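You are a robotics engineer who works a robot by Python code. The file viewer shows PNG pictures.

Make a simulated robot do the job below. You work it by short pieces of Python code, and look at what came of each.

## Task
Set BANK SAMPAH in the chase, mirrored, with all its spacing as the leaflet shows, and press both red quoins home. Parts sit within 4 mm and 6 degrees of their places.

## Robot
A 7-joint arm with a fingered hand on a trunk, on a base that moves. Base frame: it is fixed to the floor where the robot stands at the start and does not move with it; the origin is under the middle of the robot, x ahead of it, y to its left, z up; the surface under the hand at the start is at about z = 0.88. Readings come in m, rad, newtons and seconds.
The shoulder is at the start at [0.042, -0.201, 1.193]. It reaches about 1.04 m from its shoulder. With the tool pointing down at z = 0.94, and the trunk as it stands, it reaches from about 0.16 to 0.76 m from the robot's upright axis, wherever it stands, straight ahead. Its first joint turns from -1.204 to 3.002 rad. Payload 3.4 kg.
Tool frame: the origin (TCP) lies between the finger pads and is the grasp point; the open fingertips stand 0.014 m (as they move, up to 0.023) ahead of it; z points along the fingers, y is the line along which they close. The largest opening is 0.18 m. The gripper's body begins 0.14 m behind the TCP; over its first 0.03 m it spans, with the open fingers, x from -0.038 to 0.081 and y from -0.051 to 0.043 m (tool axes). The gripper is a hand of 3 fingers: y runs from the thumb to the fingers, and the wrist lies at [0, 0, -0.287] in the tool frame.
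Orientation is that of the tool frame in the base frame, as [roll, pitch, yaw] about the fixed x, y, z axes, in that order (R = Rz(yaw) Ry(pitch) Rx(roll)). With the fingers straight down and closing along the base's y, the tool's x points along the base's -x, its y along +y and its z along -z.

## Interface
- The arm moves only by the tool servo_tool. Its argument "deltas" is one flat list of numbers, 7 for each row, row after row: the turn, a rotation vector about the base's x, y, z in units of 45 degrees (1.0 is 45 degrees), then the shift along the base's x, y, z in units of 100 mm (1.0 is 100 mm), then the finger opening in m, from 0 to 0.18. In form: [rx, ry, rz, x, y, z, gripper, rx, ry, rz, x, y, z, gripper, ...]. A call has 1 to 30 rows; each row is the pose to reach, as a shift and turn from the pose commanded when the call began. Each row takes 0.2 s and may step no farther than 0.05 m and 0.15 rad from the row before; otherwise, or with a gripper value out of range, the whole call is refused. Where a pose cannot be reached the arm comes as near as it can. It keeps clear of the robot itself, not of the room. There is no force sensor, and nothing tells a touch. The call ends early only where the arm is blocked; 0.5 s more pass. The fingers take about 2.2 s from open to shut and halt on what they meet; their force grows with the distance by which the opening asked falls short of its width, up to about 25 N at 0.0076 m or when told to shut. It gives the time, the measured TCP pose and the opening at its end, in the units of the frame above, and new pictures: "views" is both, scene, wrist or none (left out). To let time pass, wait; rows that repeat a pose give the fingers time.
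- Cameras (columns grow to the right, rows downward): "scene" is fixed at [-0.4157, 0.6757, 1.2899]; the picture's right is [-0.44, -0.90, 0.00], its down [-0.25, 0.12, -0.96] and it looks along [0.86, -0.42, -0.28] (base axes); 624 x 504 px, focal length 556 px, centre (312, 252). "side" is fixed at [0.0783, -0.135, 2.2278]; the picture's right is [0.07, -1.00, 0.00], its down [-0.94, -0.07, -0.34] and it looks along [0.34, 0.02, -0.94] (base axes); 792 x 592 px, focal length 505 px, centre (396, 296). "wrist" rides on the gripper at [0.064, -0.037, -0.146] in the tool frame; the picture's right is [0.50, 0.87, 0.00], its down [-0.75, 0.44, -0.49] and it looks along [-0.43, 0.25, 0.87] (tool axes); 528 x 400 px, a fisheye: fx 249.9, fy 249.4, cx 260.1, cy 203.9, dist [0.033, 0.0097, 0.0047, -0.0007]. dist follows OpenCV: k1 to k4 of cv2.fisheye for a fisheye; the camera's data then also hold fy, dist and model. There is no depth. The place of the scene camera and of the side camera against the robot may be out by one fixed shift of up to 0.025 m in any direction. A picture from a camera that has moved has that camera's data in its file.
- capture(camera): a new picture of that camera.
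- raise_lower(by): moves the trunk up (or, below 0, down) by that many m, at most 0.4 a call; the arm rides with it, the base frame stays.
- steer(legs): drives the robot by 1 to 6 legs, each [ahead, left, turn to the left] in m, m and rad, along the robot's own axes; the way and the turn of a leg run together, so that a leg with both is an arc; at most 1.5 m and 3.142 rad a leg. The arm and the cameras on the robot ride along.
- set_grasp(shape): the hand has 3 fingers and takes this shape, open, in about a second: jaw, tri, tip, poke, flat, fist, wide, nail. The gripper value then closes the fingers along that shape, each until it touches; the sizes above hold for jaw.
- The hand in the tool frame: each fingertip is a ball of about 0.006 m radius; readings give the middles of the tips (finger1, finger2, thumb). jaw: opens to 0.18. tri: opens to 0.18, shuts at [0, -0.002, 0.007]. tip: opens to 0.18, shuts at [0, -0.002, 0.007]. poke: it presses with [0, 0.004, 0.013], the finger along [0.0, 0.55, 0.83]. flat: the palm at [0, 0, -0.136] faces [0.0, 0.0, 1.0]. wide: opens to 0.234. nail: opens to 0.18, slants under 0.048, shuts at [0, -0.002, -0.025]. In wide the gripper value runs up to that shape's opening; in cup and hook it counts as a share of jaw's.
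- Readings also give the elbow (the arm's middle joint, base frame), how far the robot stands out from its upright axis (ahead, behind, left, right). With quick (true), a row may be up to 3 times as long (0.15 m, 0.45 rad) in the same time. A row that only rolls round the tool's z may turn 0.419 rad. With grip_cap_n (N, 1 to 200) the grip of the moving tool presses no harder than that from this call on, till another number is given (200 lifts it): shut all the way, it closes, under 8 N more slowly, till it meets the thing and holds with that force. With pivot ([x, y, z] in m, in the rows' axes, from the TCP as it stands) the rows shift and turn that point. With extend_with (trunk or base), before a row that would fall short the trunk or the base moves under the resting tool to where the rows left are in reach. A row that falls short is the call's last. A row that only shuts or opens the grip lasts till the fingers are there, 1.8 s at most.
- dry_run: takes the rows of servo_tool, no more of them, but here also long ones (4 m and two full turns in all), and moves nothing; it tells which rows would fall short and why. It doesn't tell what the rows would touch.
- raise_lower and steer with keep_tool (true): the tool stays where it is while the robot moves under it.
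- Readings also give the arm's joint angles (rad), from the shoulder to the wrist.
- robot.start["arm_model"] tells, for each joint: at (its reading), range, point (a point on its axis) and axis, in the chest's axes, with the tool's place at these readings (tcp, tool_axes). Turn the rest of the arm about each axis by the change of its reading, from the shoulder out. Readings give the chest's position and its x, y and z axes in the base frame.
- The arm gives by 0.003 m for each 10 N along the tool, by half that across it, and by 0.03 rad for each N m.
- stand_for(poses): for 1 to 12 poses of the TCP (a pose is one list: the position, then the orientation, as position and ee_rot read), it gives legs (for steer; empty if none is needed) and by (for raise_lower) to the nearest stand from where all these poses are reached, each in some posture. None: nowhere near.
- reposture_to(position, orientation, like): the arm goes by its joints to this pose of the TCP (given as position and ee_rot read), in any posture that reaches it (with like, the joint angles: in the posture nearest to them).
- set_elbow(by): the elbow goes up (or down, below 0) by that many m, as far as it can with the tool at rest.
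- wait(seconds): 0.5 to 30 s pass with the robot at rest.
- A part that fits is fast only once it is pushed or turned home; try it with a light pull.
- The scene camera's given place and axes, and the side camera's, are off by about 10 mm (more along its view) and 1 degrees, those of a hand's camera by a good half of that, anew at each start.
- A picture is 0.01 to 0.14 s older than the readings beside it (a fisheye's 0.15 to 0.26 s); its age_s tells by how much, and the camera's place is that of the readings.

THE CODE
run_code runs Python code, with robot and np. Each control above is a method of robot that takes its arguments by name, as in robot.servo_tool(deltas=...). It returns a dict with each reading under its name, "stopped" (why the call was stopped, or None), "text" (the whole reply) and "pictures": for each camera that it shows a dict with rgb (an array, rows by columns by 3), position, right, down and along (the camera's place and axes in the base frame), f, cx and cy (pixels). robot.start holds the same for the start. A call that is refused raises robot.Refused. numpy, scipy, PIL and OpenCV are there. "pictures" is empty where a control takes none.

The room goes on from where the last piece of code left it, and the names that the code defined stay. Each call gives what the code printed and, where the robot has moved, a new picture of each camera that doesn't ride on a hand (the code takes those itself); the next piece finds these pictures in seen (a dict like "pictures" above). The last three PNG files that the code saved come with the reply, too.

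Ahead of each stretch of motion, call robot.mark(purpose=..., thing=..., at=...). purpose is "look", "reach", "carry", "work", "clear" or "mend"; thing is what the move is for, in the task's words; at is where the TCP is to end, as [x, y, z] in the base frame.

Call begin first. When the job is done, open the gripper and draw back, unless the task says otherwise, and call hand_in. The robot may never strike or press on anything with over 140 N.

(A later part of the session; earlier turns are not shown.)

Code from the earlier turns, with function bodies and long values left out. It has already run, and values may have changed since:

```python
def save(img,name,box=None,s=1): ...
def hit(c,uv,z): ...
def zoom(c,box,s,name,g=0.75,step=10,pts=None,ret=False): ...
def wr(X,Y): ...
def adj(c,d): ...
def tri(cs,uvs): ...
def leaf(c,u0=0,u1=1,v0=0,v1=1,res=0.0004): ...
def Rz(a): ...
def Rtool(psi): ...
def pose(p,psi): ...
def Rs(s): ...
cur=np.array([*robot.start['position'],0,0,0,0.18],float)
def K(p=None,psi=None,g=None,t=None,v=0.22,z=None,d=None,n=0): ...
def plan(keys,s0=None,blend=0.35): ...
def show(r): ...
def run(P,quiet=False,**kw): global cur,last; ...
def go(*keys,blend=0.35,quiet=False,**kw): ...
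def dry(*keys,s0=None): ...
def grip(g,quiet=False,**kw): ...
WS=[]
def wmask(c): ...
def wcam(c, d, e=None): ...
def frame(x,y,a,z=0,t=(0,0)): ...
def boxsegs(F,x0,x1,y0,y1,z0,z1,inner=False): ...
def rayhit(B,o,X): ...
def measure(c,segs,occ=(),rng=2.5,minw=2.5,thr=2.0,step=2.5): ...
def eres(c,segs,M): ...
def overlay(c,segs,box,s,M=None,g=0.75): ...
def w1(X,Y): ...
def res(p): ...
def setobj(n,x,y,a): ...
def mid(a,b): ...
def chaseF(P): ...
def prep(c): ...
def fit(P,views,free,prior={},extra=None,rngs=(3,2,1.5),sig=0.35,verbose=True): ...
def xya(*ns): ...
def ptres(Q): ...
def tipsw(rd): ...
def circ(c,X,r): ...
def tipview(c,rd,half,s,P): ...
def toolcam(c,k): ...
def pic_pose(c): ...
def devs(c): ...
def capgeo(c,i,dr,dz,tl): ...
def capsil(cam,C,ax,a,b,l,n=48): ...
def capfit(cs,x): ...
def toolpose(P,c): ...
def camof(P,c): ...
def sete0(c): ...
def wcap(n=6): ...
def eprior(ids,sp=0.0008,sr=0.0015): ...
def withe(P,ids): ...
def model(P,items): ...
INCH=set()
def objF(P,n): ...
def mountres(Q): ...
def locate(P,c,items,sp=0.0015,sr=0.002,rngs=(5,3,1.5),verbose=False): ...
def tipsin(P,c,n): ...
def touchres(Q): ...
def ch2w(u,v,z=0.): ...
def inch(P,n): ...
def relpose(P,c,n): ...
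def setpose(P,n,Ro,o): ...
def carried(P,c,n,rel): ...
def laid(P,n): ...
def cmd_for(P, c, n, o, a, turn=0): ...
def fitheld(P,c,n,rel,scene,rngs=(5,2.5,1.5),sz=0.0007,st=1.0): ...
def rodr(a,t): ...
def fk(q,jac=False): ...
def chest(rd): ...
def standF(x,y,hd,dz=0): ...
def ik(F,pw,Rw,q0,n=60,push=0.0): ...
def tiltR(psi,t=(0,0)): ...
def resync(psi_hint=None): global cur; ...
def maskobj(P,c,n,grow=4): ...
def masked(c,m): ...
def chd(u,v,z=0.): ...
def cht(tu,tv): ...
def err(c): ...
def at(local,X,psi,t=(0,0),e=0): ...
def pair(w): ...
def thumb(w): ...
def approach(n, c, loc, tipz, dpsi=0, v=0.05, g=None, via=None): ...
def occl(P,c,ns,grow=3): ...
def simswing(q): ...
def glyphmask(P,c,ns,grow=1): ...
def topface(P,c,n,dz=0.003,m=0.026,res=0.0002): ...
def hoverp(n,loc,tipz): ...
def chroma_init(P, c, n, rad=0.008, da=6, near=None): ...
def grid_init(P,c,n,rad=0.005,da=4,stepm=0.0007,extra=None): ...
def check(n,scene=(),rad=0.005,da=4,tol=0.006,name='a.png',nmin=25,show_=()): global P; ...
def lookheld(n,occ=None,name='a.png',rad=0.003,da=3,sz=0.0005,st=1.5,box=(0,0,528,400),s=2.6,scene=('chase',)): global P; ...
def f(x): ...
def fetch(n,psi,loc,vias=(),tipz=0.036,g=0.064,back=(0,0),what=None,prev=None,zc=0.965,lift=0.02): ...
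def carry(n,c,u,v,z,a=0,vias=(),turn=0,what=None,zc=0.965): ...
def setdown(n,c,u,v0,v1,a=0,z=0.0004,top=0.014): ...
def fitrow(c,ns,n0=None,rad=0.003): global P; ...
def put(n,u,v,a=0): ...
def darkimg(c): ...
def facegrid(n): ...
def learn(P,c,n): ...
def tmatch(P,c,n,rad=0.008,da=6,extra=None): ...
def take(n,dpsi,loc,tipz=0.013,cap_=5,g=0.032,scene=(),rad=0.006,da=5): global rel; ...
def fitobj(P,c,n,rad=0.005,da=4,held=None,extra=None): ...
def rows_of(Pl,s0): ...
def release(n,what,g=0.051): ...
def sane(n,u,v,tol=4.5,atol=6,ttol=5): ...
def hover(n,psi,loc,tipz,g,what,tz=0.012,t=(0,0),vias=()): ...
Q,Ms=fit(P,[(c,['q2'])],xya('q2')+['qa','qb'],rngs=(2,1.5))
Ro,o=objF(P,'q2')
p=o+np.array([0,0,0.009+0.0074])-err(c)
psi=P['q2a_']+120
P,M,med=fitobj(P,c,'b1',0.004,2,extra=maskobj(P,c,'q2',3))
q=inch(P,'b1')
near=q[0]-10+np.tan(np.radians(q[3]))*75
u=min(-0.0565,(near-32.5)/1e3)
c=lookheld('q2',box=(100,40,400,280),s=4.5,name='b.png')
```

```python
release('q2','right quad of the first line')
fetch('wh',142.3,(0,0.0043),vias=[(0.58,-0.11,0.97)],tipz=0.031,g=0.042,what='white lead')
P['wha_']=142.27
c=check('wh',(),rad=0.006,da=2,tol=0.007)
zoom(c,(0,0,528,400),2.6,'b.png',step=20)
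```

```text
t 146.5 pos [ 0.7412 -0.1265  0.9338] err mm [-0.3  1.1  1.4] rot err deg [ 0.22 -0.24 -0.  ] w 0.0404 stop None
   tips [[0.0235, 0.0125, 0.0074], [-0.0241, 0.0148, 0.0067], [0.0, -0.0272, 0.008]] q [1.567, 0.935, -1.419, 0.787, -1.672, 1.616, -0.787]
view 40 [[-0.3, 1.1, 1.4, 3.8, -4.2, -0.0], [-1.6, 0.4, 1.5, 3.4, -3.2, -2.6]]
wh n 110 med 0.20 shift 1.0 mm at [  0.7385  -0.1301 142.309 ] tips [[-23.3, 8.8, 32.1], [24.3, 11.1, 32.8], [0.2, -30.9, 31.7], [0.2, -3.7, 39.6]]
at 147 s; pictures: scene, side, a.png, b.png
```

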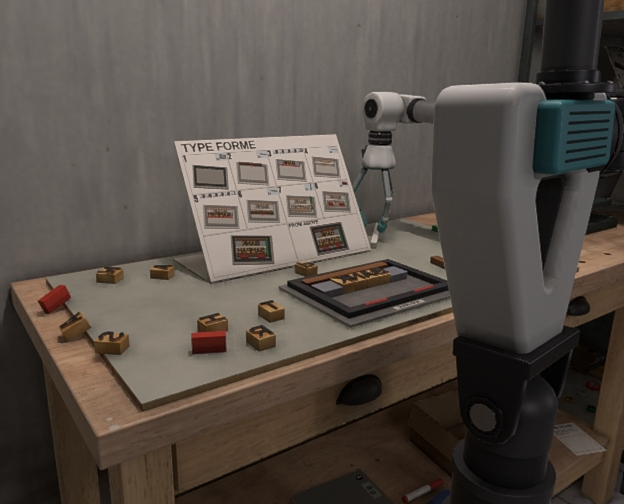

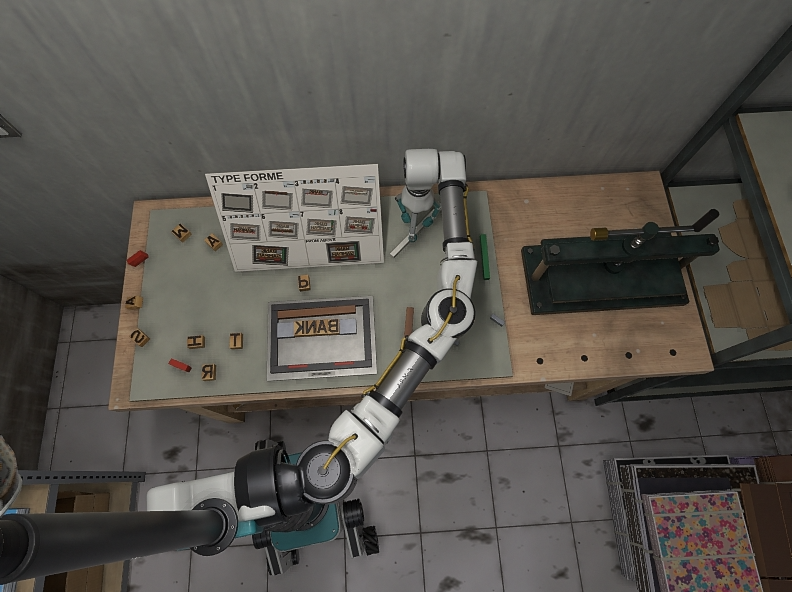

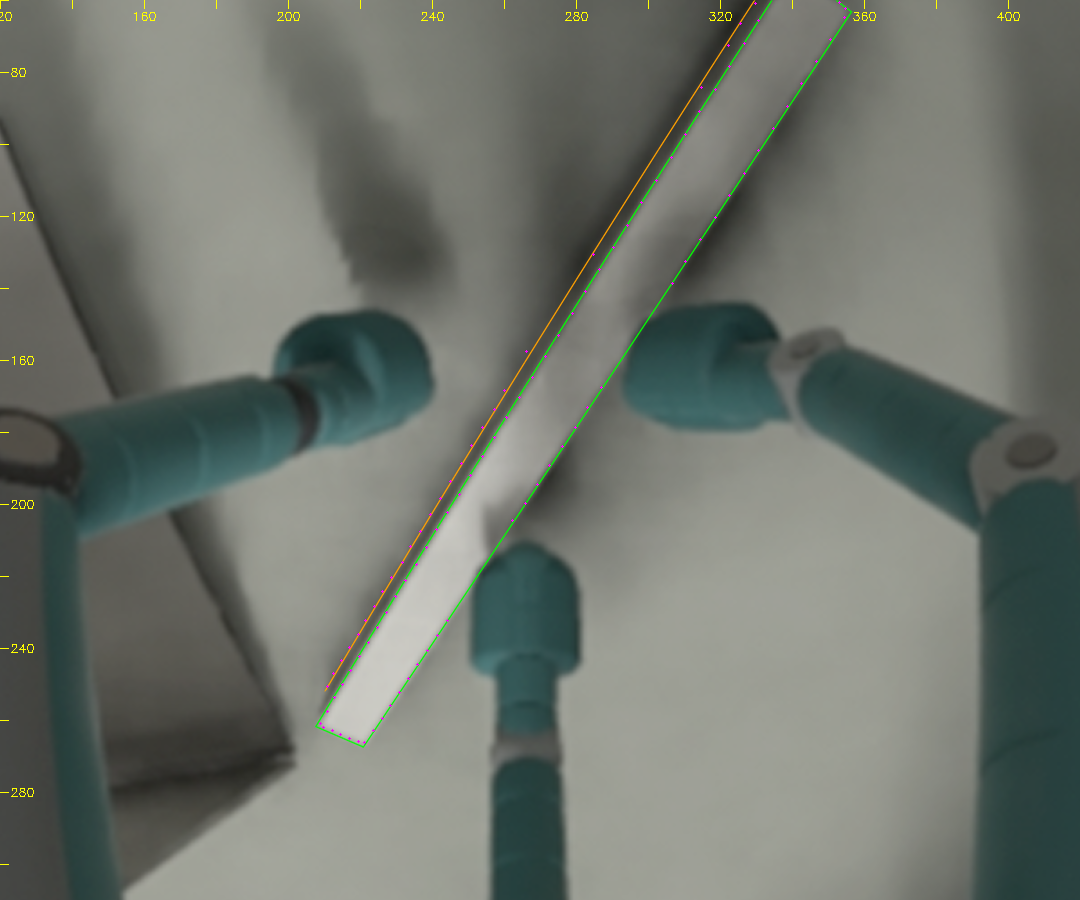

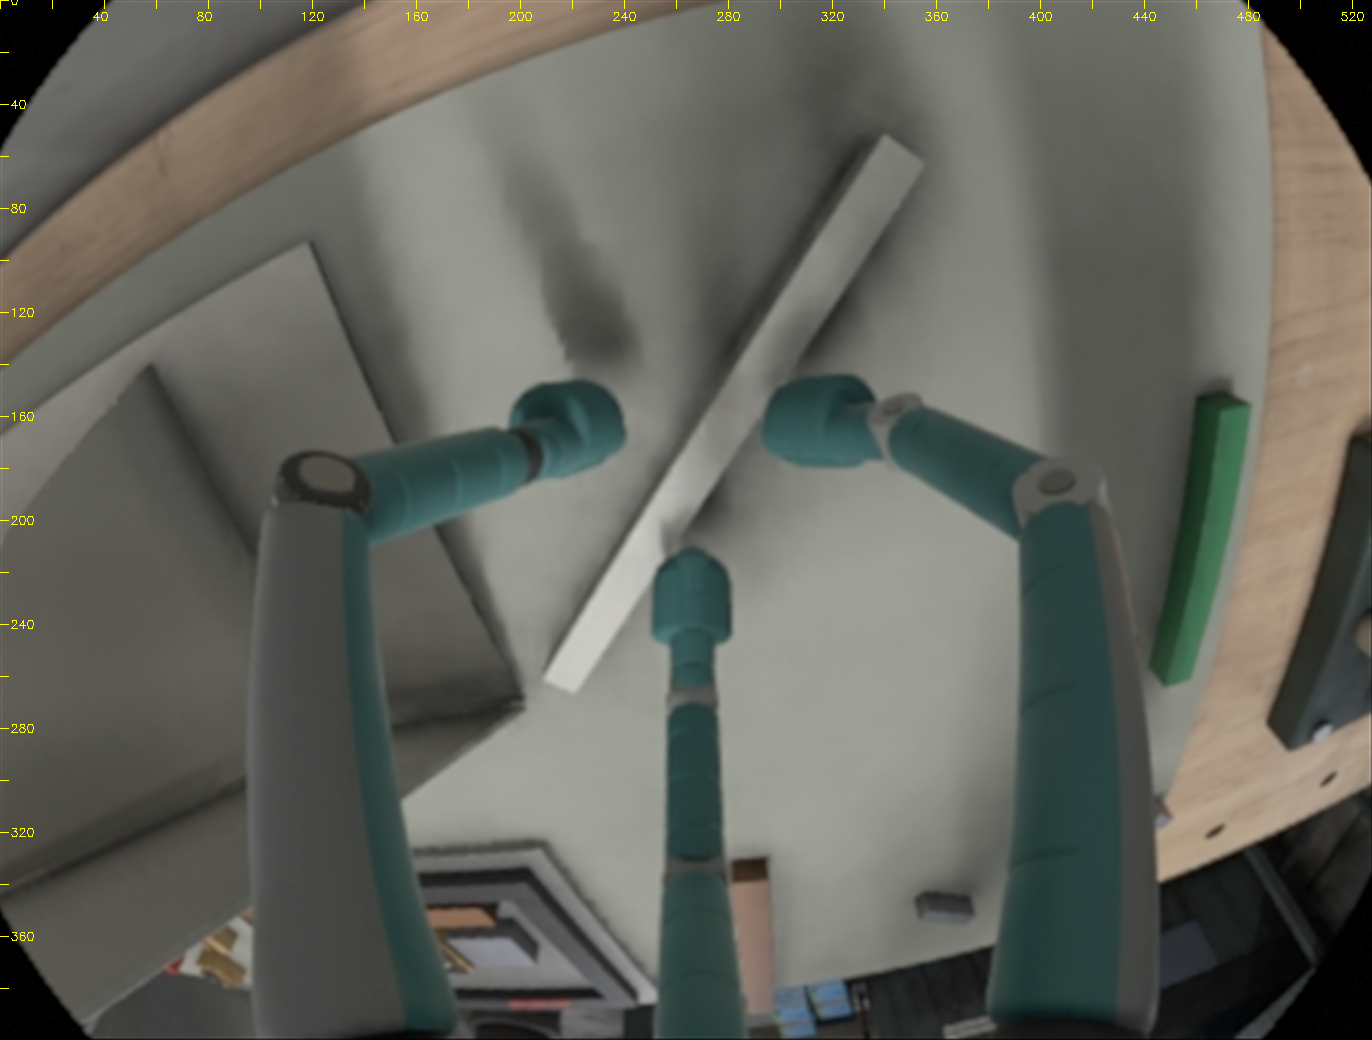

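```python
cW=c
approach('wh',c,(0,0.0045),0.008,v=0.04,via=0.019)
grip(0.017,grip_cap_n=5)
c=check('wh',(),rad=0.004,da=2,tol=0.005); rel=relpose(P,c,'wh')
Q=dict(P); Q['gw']=0.018; Q['gry']=-0.3295; Q['gL']=0.134
Q,Ms=fit(Q,[(cW,['gr']),(c,['gr']),(WS[0],['gr']),(WS[30],['gr']),(WS[34],['gr'])],xya('gr')+['gw','gL'],rngs=(5,3,1.5))
save(overlay(camof(Q,cW),model(Q,['gr'])[0],(400,130,528,290),6,Ms[0]),'b.png')
for k in xya('gr')+['gw','gL']: P[k]=Q[k]
```

```text
t 150.3 pos [ 0.7358 -0.1349  0.9099] err mm [-1.  -0.7  1.6] rot err deg [ 0.15 -0.33 -0.11] w 0.0194 stop None
   tips [[0.0094, 0.0077, 0.0055], [-0.0084, 0.0076, 0.006], [0.0005, -0.0157, 0.0067]] q [1.52, 0.96, -1.417, 0.815, -1.663, 1.574, -0.785]
view 41 [[-1.0, -0.7, 1.6, 2.6, -5.8, -2.0], [-3.2, -0.7, 0.2, 3.1, -3.6, -1.7]]
wh n 100 med 0.10 shift 1.3 mm at [  0.7379  -0.1312 141.5967] tips [[-9.4, 12.0, 9.6], [8.4, 12.1, 9.0], [-0.2, -11.3, 8.4], [0.1, 4.4, 15.1]]
n [131, 101, 28, 62, 74] med px [0.25, 1.11, 0.07, 0.35, 0.3]
grx 0.6728(0.0002), gry -0.3298(0.0001), gra_ 5.8721(0.1132), gw 0.0170(0.0002), gL 0.1343(0.0003)
at 150 s; pictures: scene, side, a.png, b.png
```

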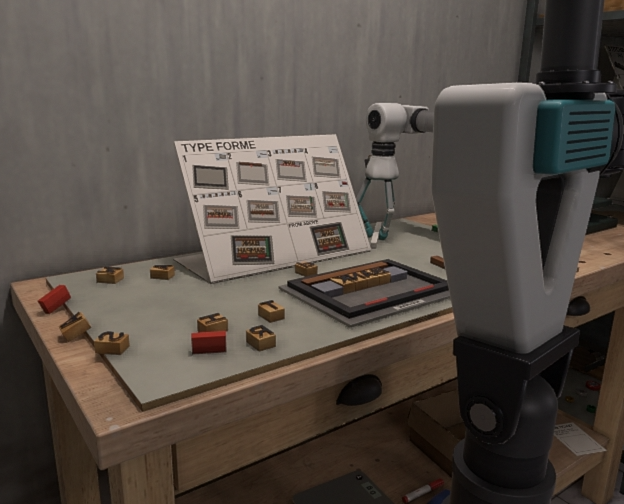

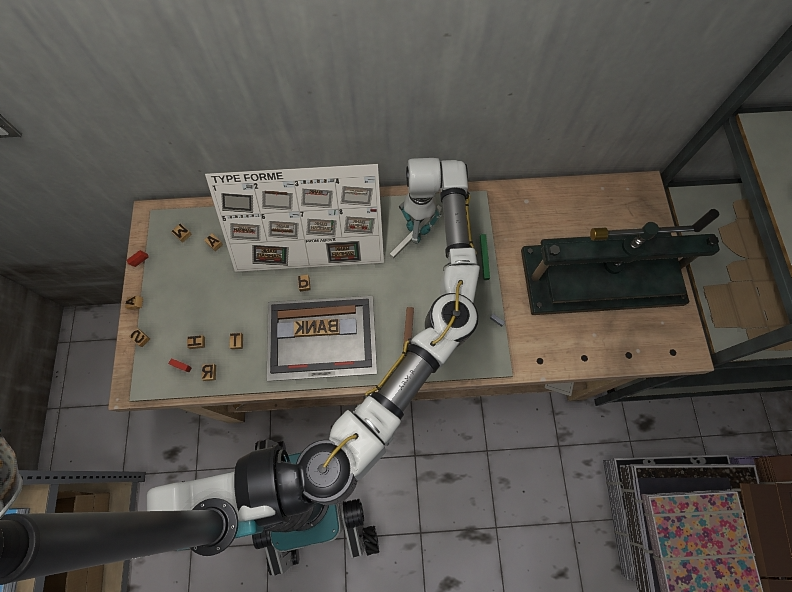

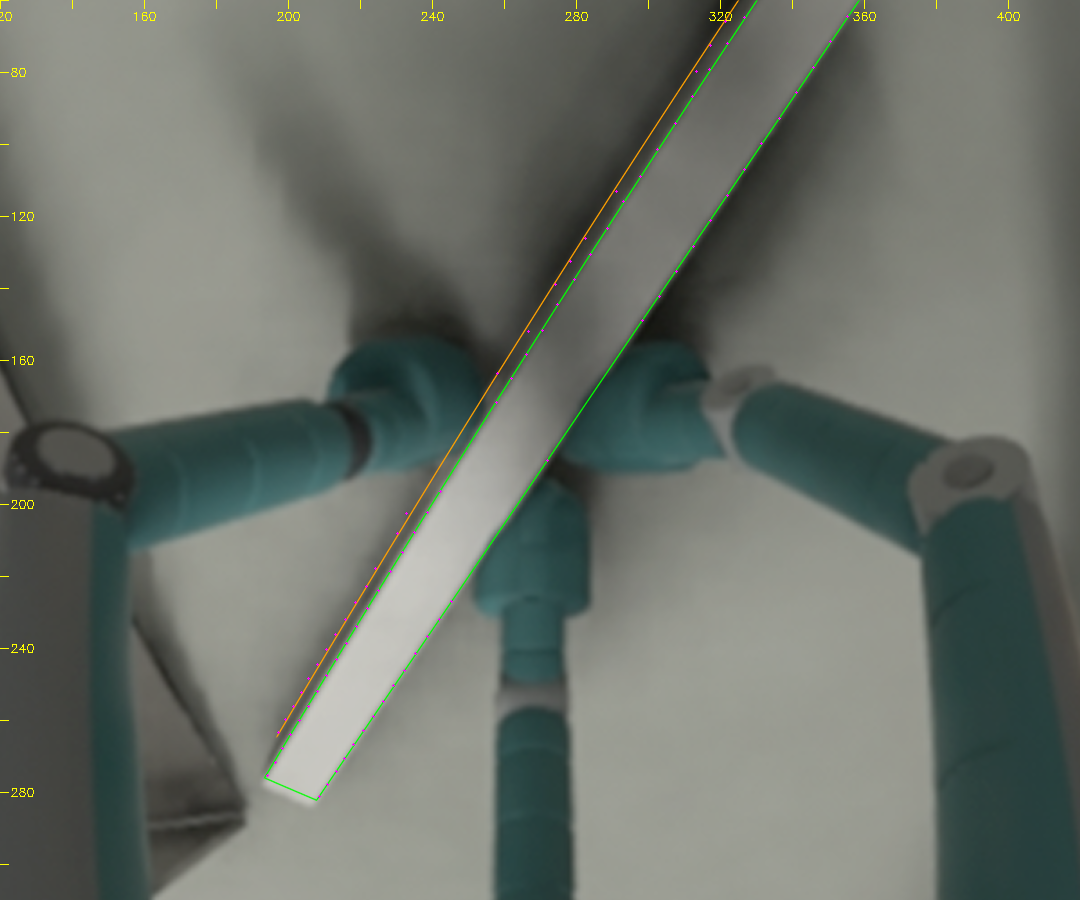

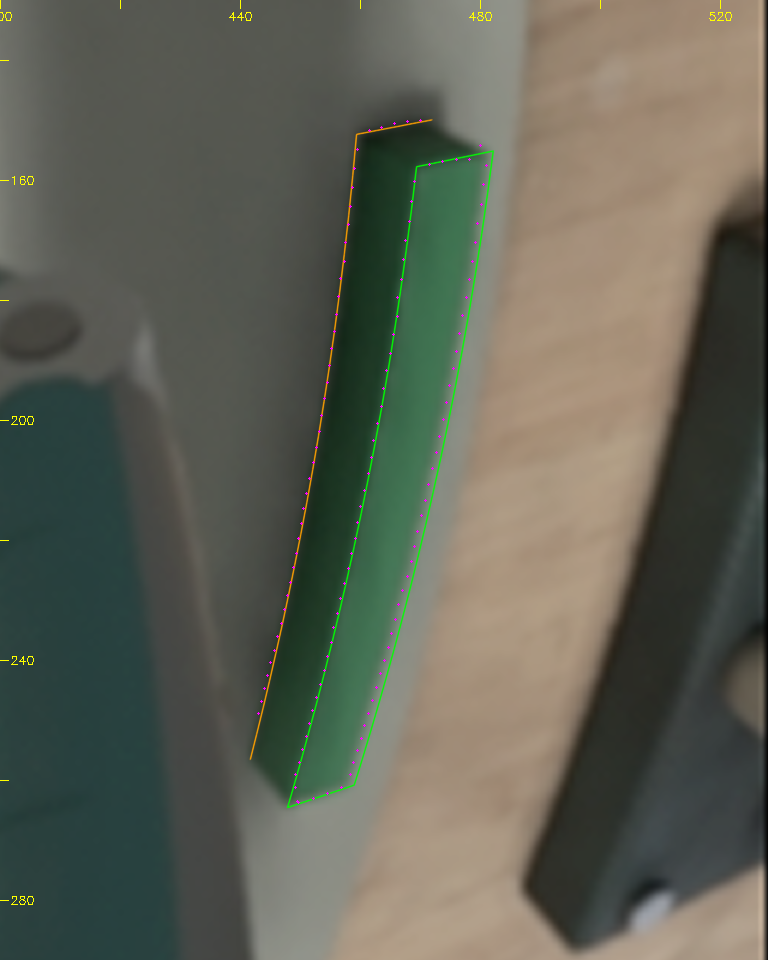

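```python
p,psi=cmd_for(P,c,'wh',ch2w(-0.104,-0.1095,0.020),P['ca']+90); print(p,psi)
ks=[K(d=(0,0,0.012),v=0.06),K([0.725,-0.142,0.962],v=0.14),K([0.60,-0.17,0.968],cur[3]-4),K([0.46,-0.05,0.968],112),K([p[0],p[1],0.962],psi),K(p,v=0.08)]
Pl=plan(ks); E=np.array([s[:3]+Rs(s)@(rel[1]+rel[0]@[0.105,0,0]) for s in Pl]); print(np.round(E[::2],3).tolist())
dry(*ks)
robot.mark(purpose='carry',thing='white lead',at=(p-[0,0,0.02]).tolist())
run(Pl)
c=lookheld('wh',st=2,rad=0.004,da=2); rel=relpose(P,c,'wh')
```

```text
[0.3783 0.1071 0.9371] 98.45935413840937
[[0.657, -0.066, 0.897], [0.649, -0.071, 0.93], [0.593, -0.083, 0.95], [0.521, -0.081, 0.953], [0.473, -0.019, 0.953], [0.431, 0.046, 0.953], [0.401, 0.12, 0.95], [0.375, 0.193, 0.947], [0.368, 0.212, 0.927]]
every row is in reach
fingertips at the last pose, as now bent (base frame): [[0.373, 0.096, 0.931], [0.37, 0.115, 0.931], [0.394, 0.109, 0.93]]
t 154.9 pos [0.3767 0.1067 0.938 ] err mm [-1.6 -0.4  0.9] rot err deg [ 0.08 -0.14 -0.05] w 0.0186 stop None
   tips [[0.0098, 0.0066, 0.0063], [-0.01, 0.0058, 0.0051], [0.0005, -0.0165, 0.0066]] q [1.51, 1.079, -1.424, 2.227, -1.588, 1.642, 1.271]
view 42 [[-1.6, -0.4, 0.9, 1.4, -2.4, -0.8], [-2.5, -0.1, 2.4, 4.6, -1.8, -1.8]]
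n 205 tool err mm/mrad [-2.   1.3  2.4 -1.2 -1.5 -1.3]
wh n 101 med 0.09 in chase [-103.5 -113.4   21.3   -0.7] tilt [0.7 0.7] tips [[-4.1, 11.5, 9.0], [15.7, 11.1, 9.9], [5.7, -11.4, 8.8], [5.9, 5.2, 15.2]]
at 155 s; pictures: scene, side, a.png
```

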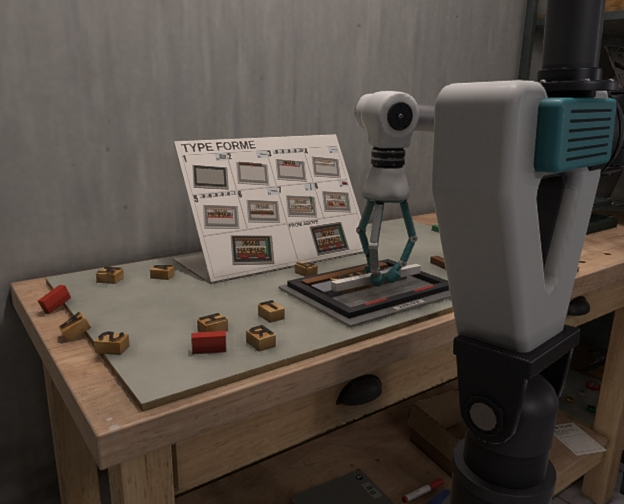

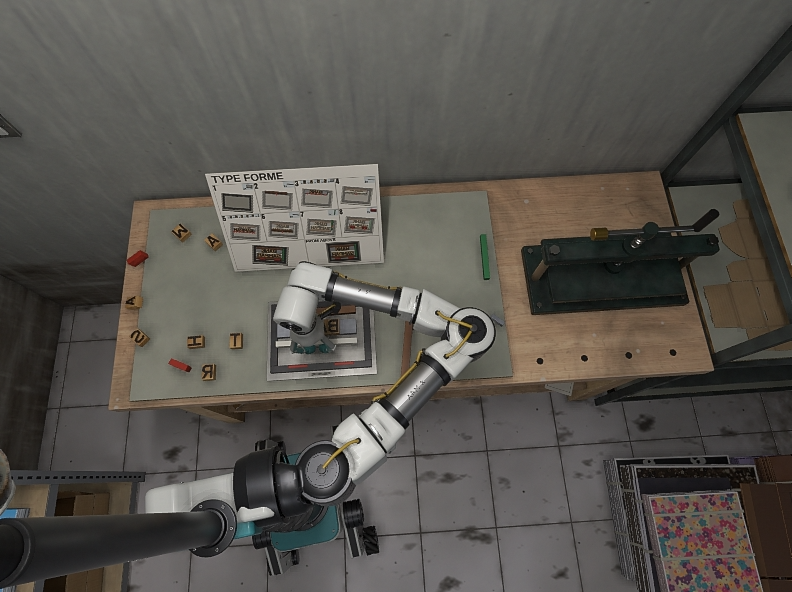

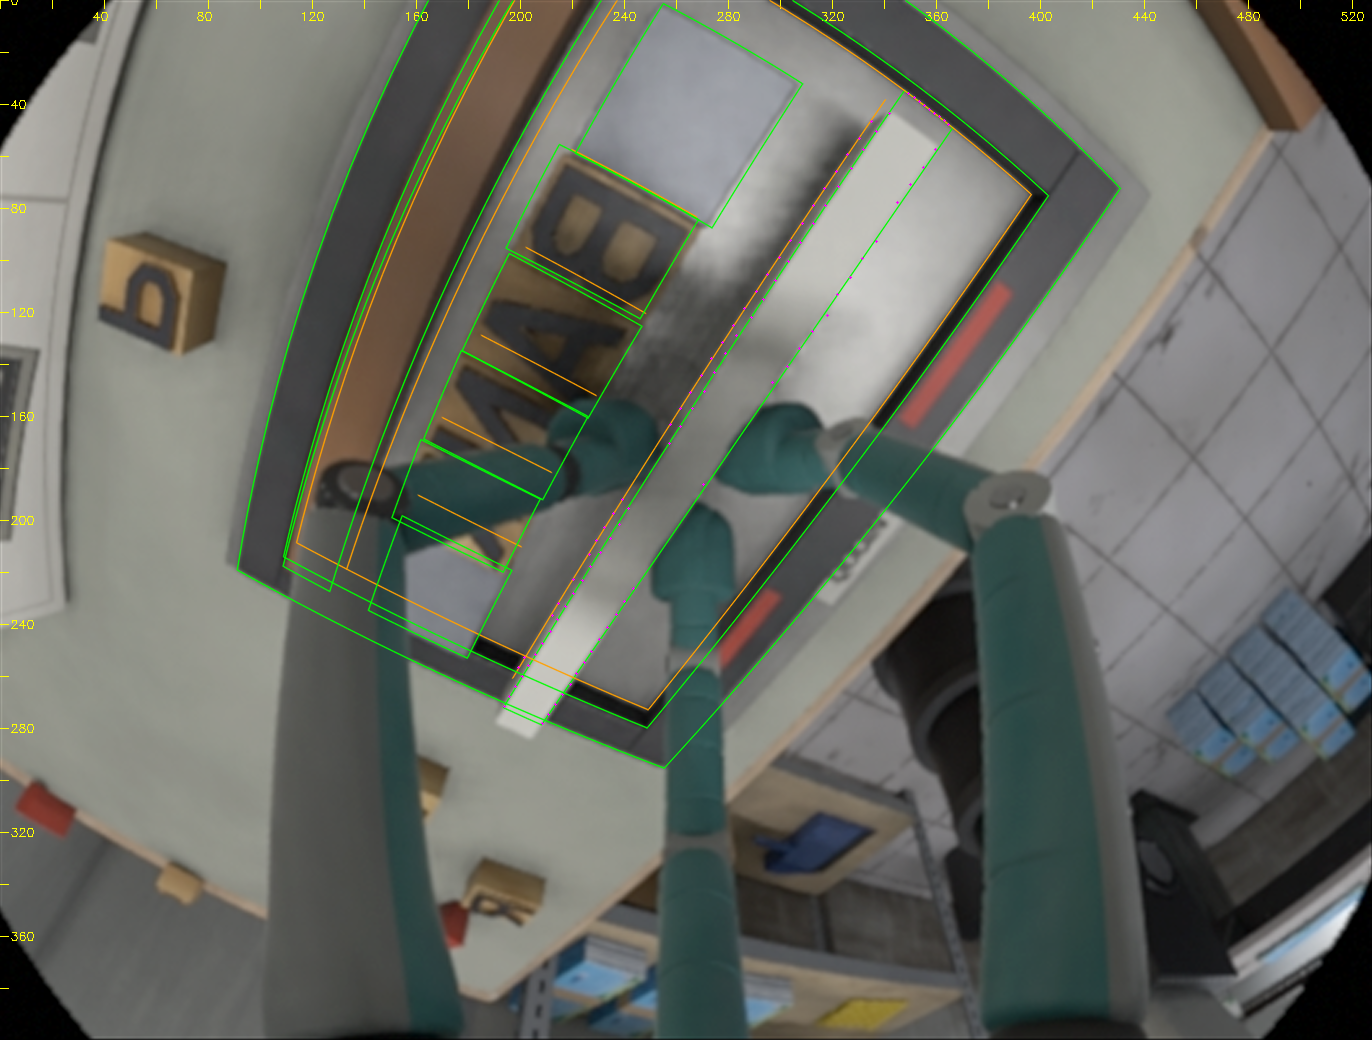

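```python
cam=camof(P,c); zt=P['whz']+0.015; Rc,oc=chaseF(P)
print((hit(cam,np.array([[496,720],[530,739],[893,112],[941,148]])/2.6,zt)-oc)@Rc)
P['whx'],P['why'],_=ch2w(-0.1035,-0.1065)
P,M,med=fitobj(P,c,'wh',0.0014,1,held=(0.001,2)); print(len(M),med,inch(P,'wh'),P['wht0'],P['wht1'],tipsin(P,c,'wh').tolist())
save(np.hstack([overlay(camof(P,c),model(P,['wh'])[0],b,8,M) for b in ((170,240,240,310),(310,15,380,85))]),'a.png')
```

```text
[[-0.0955  0.0005  0.9392]
 [-0.1093  0.0027  0.9392]
 [-0.098  -0.2126  0.9392]
 [-0.1119 -0.2127  0.9392]]
108 0.1401578691443623 [-103.4 -107.8   21.6   -1. ] 2.2613681035130004 0.9272254547268302 [[-9.5, 11.5, 9.0], [10.3, 11.3, 9.4], [0.4, -11.3, 8.6], [0.7, 5.2, 14.9]]
at 155 s; pictures: a.png
```

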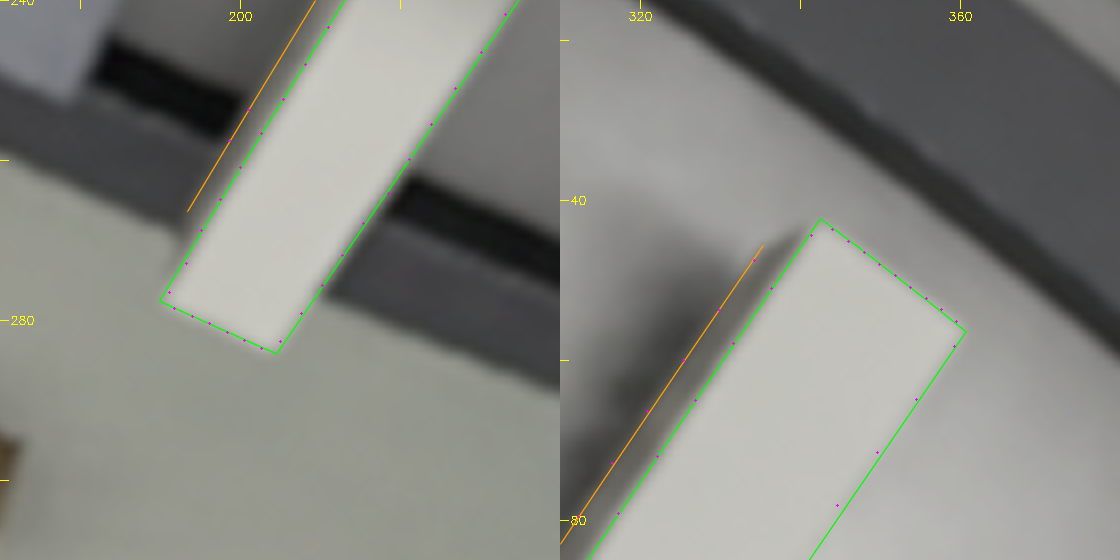

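```python
rel=relpose(P,c,'wh')
setdown('wh',c,-0.1045,-0.111,-0.1035,a=90,z=0.0)
c=wcap(); P=withe(P,[c['id']]); laid(P,'wh'); put('wh',-0.1045,-0.1058,90)
P=locate(P,occl(P,c,list(INCH),4),['chase'])
P,M,med=fitobj(P,c,'wh',0.002,1); print(len(M),med,inch(P,'wh'),tipsin(P,c,'wh').tolist())
save(overlay(camof(P,c),model(P,['wh','chase'])[0],(120,0,440,320),3.6,M),'a.png')
psi=P['ca']+90; e=err(c); w_=0.11; t=cht(0,-11)
pa=at(pair(w_),ch2w(-0.122,-0.105,0.0085),psi,t,e); pb=at(pair(w_),ch2w(-0.0775,-0.105,0.0085),psi,t,e)
ks=[K(z=cur[2]+0.027,g=0.034,v=0.08),K(pa+[0,0,0.012],psi,t=t,g=w_,v=0.05),K(pa,v=0.04),K(pb,v=0.04)]
s0=cur.copy(); s0[6]=0.031; dry(*ks,s0=s0)
Rc,oc=chaseF(P)
for s in plan(ks,s0=s0): print(np.round(((np.array([pair(s[6]),thumb(s[6])])@Rs(s).T+s[:3]+e-oc)@Rc-[0,0,P['zf']])[:,[0,2]].ravel()*1e3,1),end=' ')
```

```text
t 156.4 pos [0.3771 0.1092 0.9152] err mm [ 0.5 -2.  -0.3] rot err deg [ 0.18 -0.06 -0.18] w 0.0187 stop None
   tips [[0.011, 0.0058, 0.0055], [-0.01, 0.0058, 0.0051], [0.0005, -0.0165, 0.0066]] q [1.468, 1.073, -1.443, 2.222, -1.637, 1.609, 1.257]
view 43 [[0.5, -2.0, -0.3, 3.2, -1.1, -3.2], [-2.9, -2.5, 0.6, 4.1, -1.0, -1.9]]
n 213 tool err mm/mrad [-0.8 -1.7  0.8 -0.3  0.4 -2.7]
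110 0.13086133865237703 [-103.1 -105.8    0.     0.2] [[-11.9, 11.1, 7.9], [9.1, 11.6, 8.3], [-0.9, -10.9, 6.8], [-0.7, 5.6, 13.4]]
every row is in reach
fingertips at the last pose, as now bent (base frame): [[0.432, 0.109, 0.917], [0.429, 0.13, 0.917], [0.452, 0.123, 0.92]]
[-119.6   10.3  -87.    10.3] [-119.9   22.   -86.1   22. ] [-120.4   30.3  -81.2   31. ] [-120.8   30.3  -71.4   32.8] [-121.2   28.   -60.5   33.4] [-121.6   25.4  -49.8   34.6] [-121.9   22.5  -39.5   36.2] [-122.    17.5  -33.3   34.4] [-120.9   11.4  -31.1   28.9] [-116.2    8.6  -26.3   26.1] [-108.6    8.5  -18.8   26. ] [-101.     8.5  -11.2   26. ] [-93.4   8.5  -3.6  26. ] [-85.8   8.5   4.1  26. ] [-79.7   8.5  10.1  26. ] [-77.5   8.5  12.3  26. ]
at 156 s; pictures: scene, side, a.png
```

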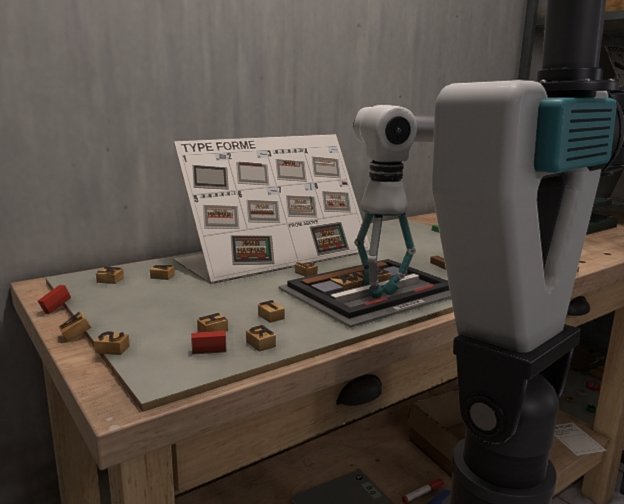

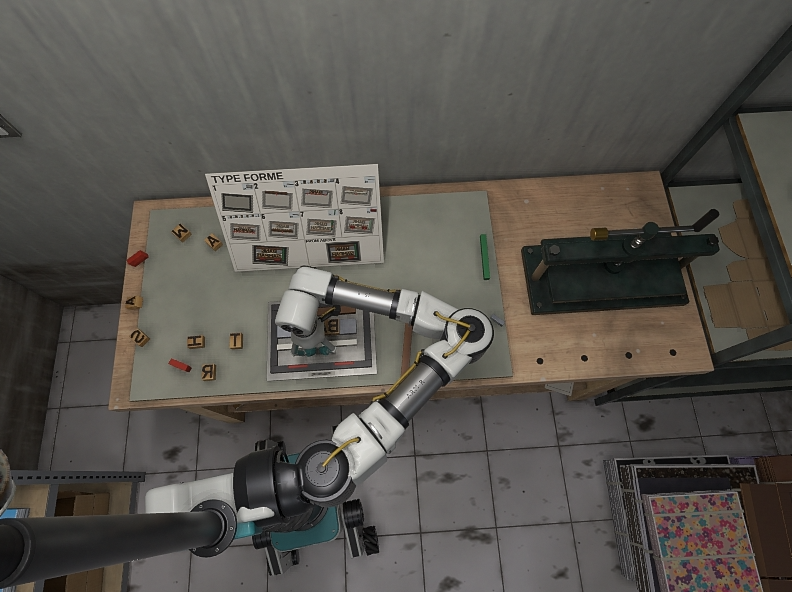

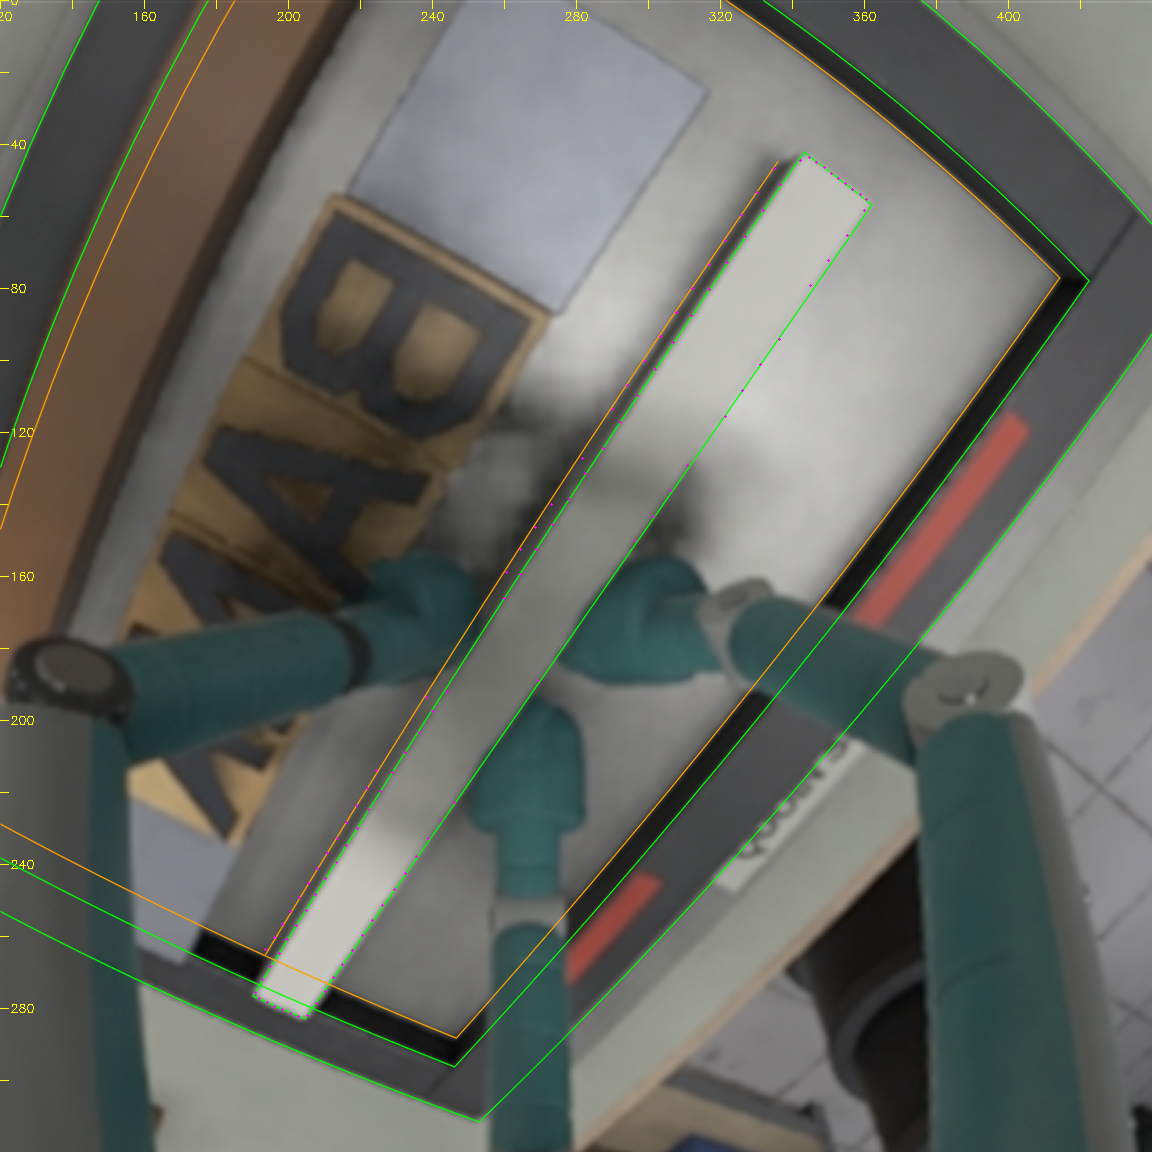

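```python
t=cht(0,-13)
pa=at(pair(w_),ch2w(-0.123,-0.105,0.0085),psi,t,e); pb=at(pair(w_),ch2w(-0.0765,-0.105,0.0085),psi,t,e)
ks=[K(z=cur[2]+0.031,g=0.034,v=0.08),K(pa+[0,0,0.014],psi,t=t,g=w_,v=0.05,n=6),K(pa,v=0.035),K(pb,v=0.04)]
dry(*ks,s0=s0)
robot.mark(purpose='work',thing='white lead and first line',at=pb.tolist())
grip(0.031,quiet=True); go(*ks)
c=wcap(); P=withe(P,[c['id']])
put('b1',-0.010,-0.1055,90); put('wh',-0.067,-0.1058,90)
for n,v in (('q1',-0.0225),('K',-0.0606),('N',-0.0906),('A2',-0.1206),('B',-0.1506),('q2',-0.1884)): put(n,-0.040,v)
P=locate(P,occl(P,c,list(INCH),4),['chase'])
fitrow(c,['wh','q2','B','A2','N','K'],rad=0.002)
save(overlay(camof(P,c),model(P,['chase']+list(INCH))[0],(60,0,500,330),3.2),'a.png')
```

```text
every row is in reach
fingertips at the last pose, as now bent (base frame): [[0.433, 0.109, 0.918], [0.43, 0.13, 0.918], [0.453, 0.123, 0.922]]
t 161.9 pos [0.434  0.1217 0.9259] err mm [-2.1  0.9  1.1] rot err deg [0.24 0.34 0.2 ] w 0.1117 stop None
   tips [[0.0528, 0.0335, 0.007], [-0.0527, 0.0334, 0.0071], [0.0005, -0.0607, 0.0074]] q [1.539, 1.066, -1.45, 2.241, -1.794, 1.573, 1.302]
view 44 [[-2.1, 0.9, 1.1, 4.2, 5.9, 3.4], [-2.3, 0.4, 0.0, 5.7, 3.7, 1.6]]
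n 275 tool err mm/mrad [-1.5  1.9  0.8  0.7  5.6  0.8]
wh 42 0.12 [ -67.  -105.     0.     0.2]
q2 79 0.13 [ -40.7 -187.7    0.     0.2]
  glyph match 0.96 B 85 0.57 [ -40.3 -150.1    0.    -0.1]
  glyph match 0.97 A2 74 0.43 [ -40.1 -120.6    0.    -1. ]
  glyph match 0.98 N 50 0.53 [-40.3 -90.9   0.   -0.2]
  glyph match 0.97 K 56 0.2 [-39.8 -60.3   0.    0.5]
at 162 s; pictures: scene, side, a.png
```

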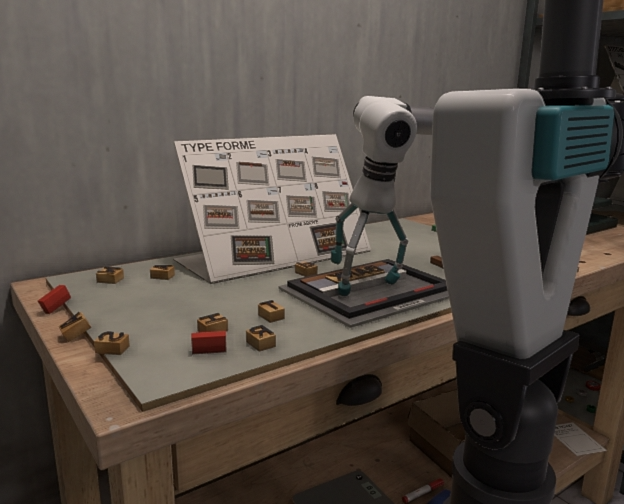

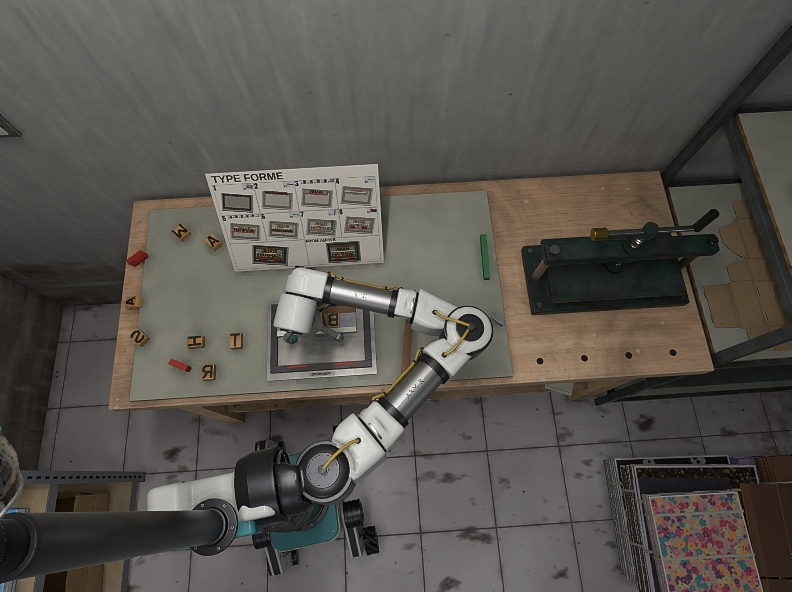

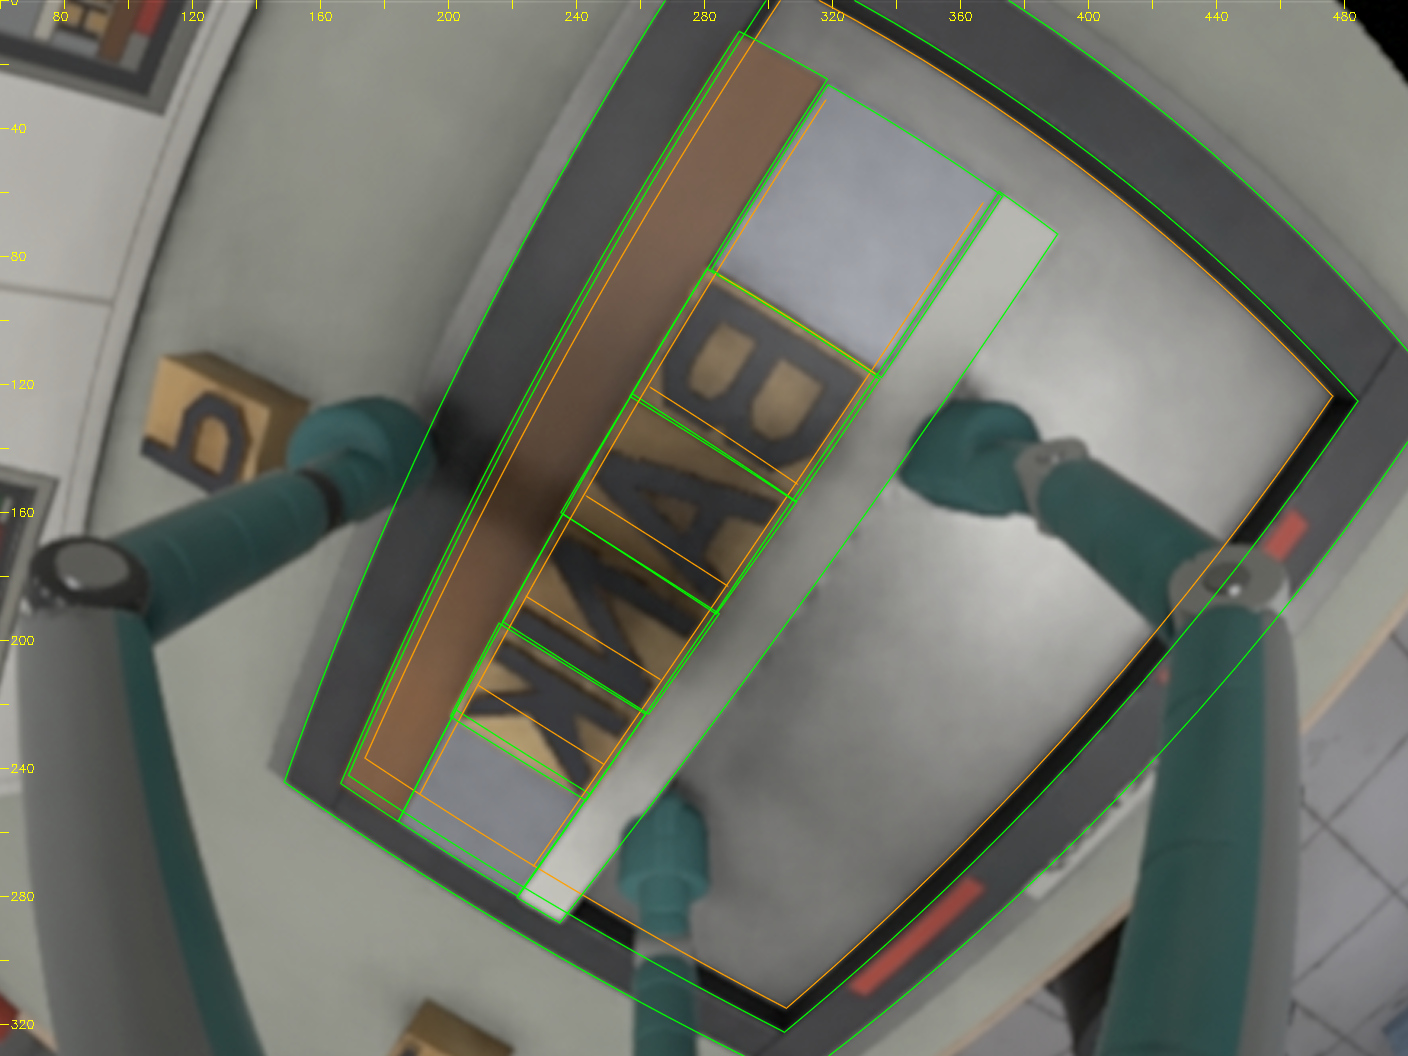

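```python
fetch('t1',178.8,(0,-0.015),tipz=0.031,g=0.062,back=(-0.005,0),lift=0.012,zc=0.968,what='left thin space of the second line')
c=take('t1',120,(0,-0.015),tipz=0.009,g=0.033)
```

```text
t 165.6 pos [ 0.4347 -0.2552  0.9325] err mm [-0.8  0.2  0.1] rot err deg [ 0.26  0.05 -0.4 ] w 0.0624 stop None
   tips [[0.0318, 0.019, 0.0067], [-0.0332, 0.0186, 0.007], [-0.0002, -0.0371, 0.0078]] q [1.504, 1.847, -1.442, 1.827, -1.538, 1.569, -1.286]
view 45 [[-0.8, 0.2, 0.1, 4.6, 0.9, -7.1], [-1.9, -1.1, 0.2, 4.7, 3.8, -6.2]]
t1 n 63 med 0.35 shift 2.1 mm at [ 0.4243 -0.2463 58.9351] tips [[-3.7, -50.4, 31.9], [-35.4, 6.4, 31.7], [29.3, 5.1, 31.1], [-2.9, -13.4, 38.7]]
t 167.9 pos [ 0.4377 -0.2526  0.9082] err mm [-0.7  1.2 -1.9] rot err deg [ 0.26 -0.06 -0.4 ] w 0.0402 stop None
   tips [[0.0148, 0.0095, 0.0048], [-0.0214, 0.016, 0.0064], [0.0004, -0.0263, 0.0072]] q [1.477, 1.838, -1.48, 1.822, -1.546, 1.504, -1.283]
view 46 [[-0.7, 1.2, -1.9, 4.6, -1.1, -7.1], [-2.1, -1.4, -0.0, 5.2, 2.5, -6.7]]
t1 n 45 med 0.42 shift 5.6 mm at [ 0.4281 -0.2422 62.9773] tips [[-8.4, -30.7, 10.8], [-29.9, -0.8, 9.2], [17.7, -2.3, 8.6], [-6.2, -13.2, 15.7]]
at 168 s; pictures: scene, side, a.png, b.png
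```

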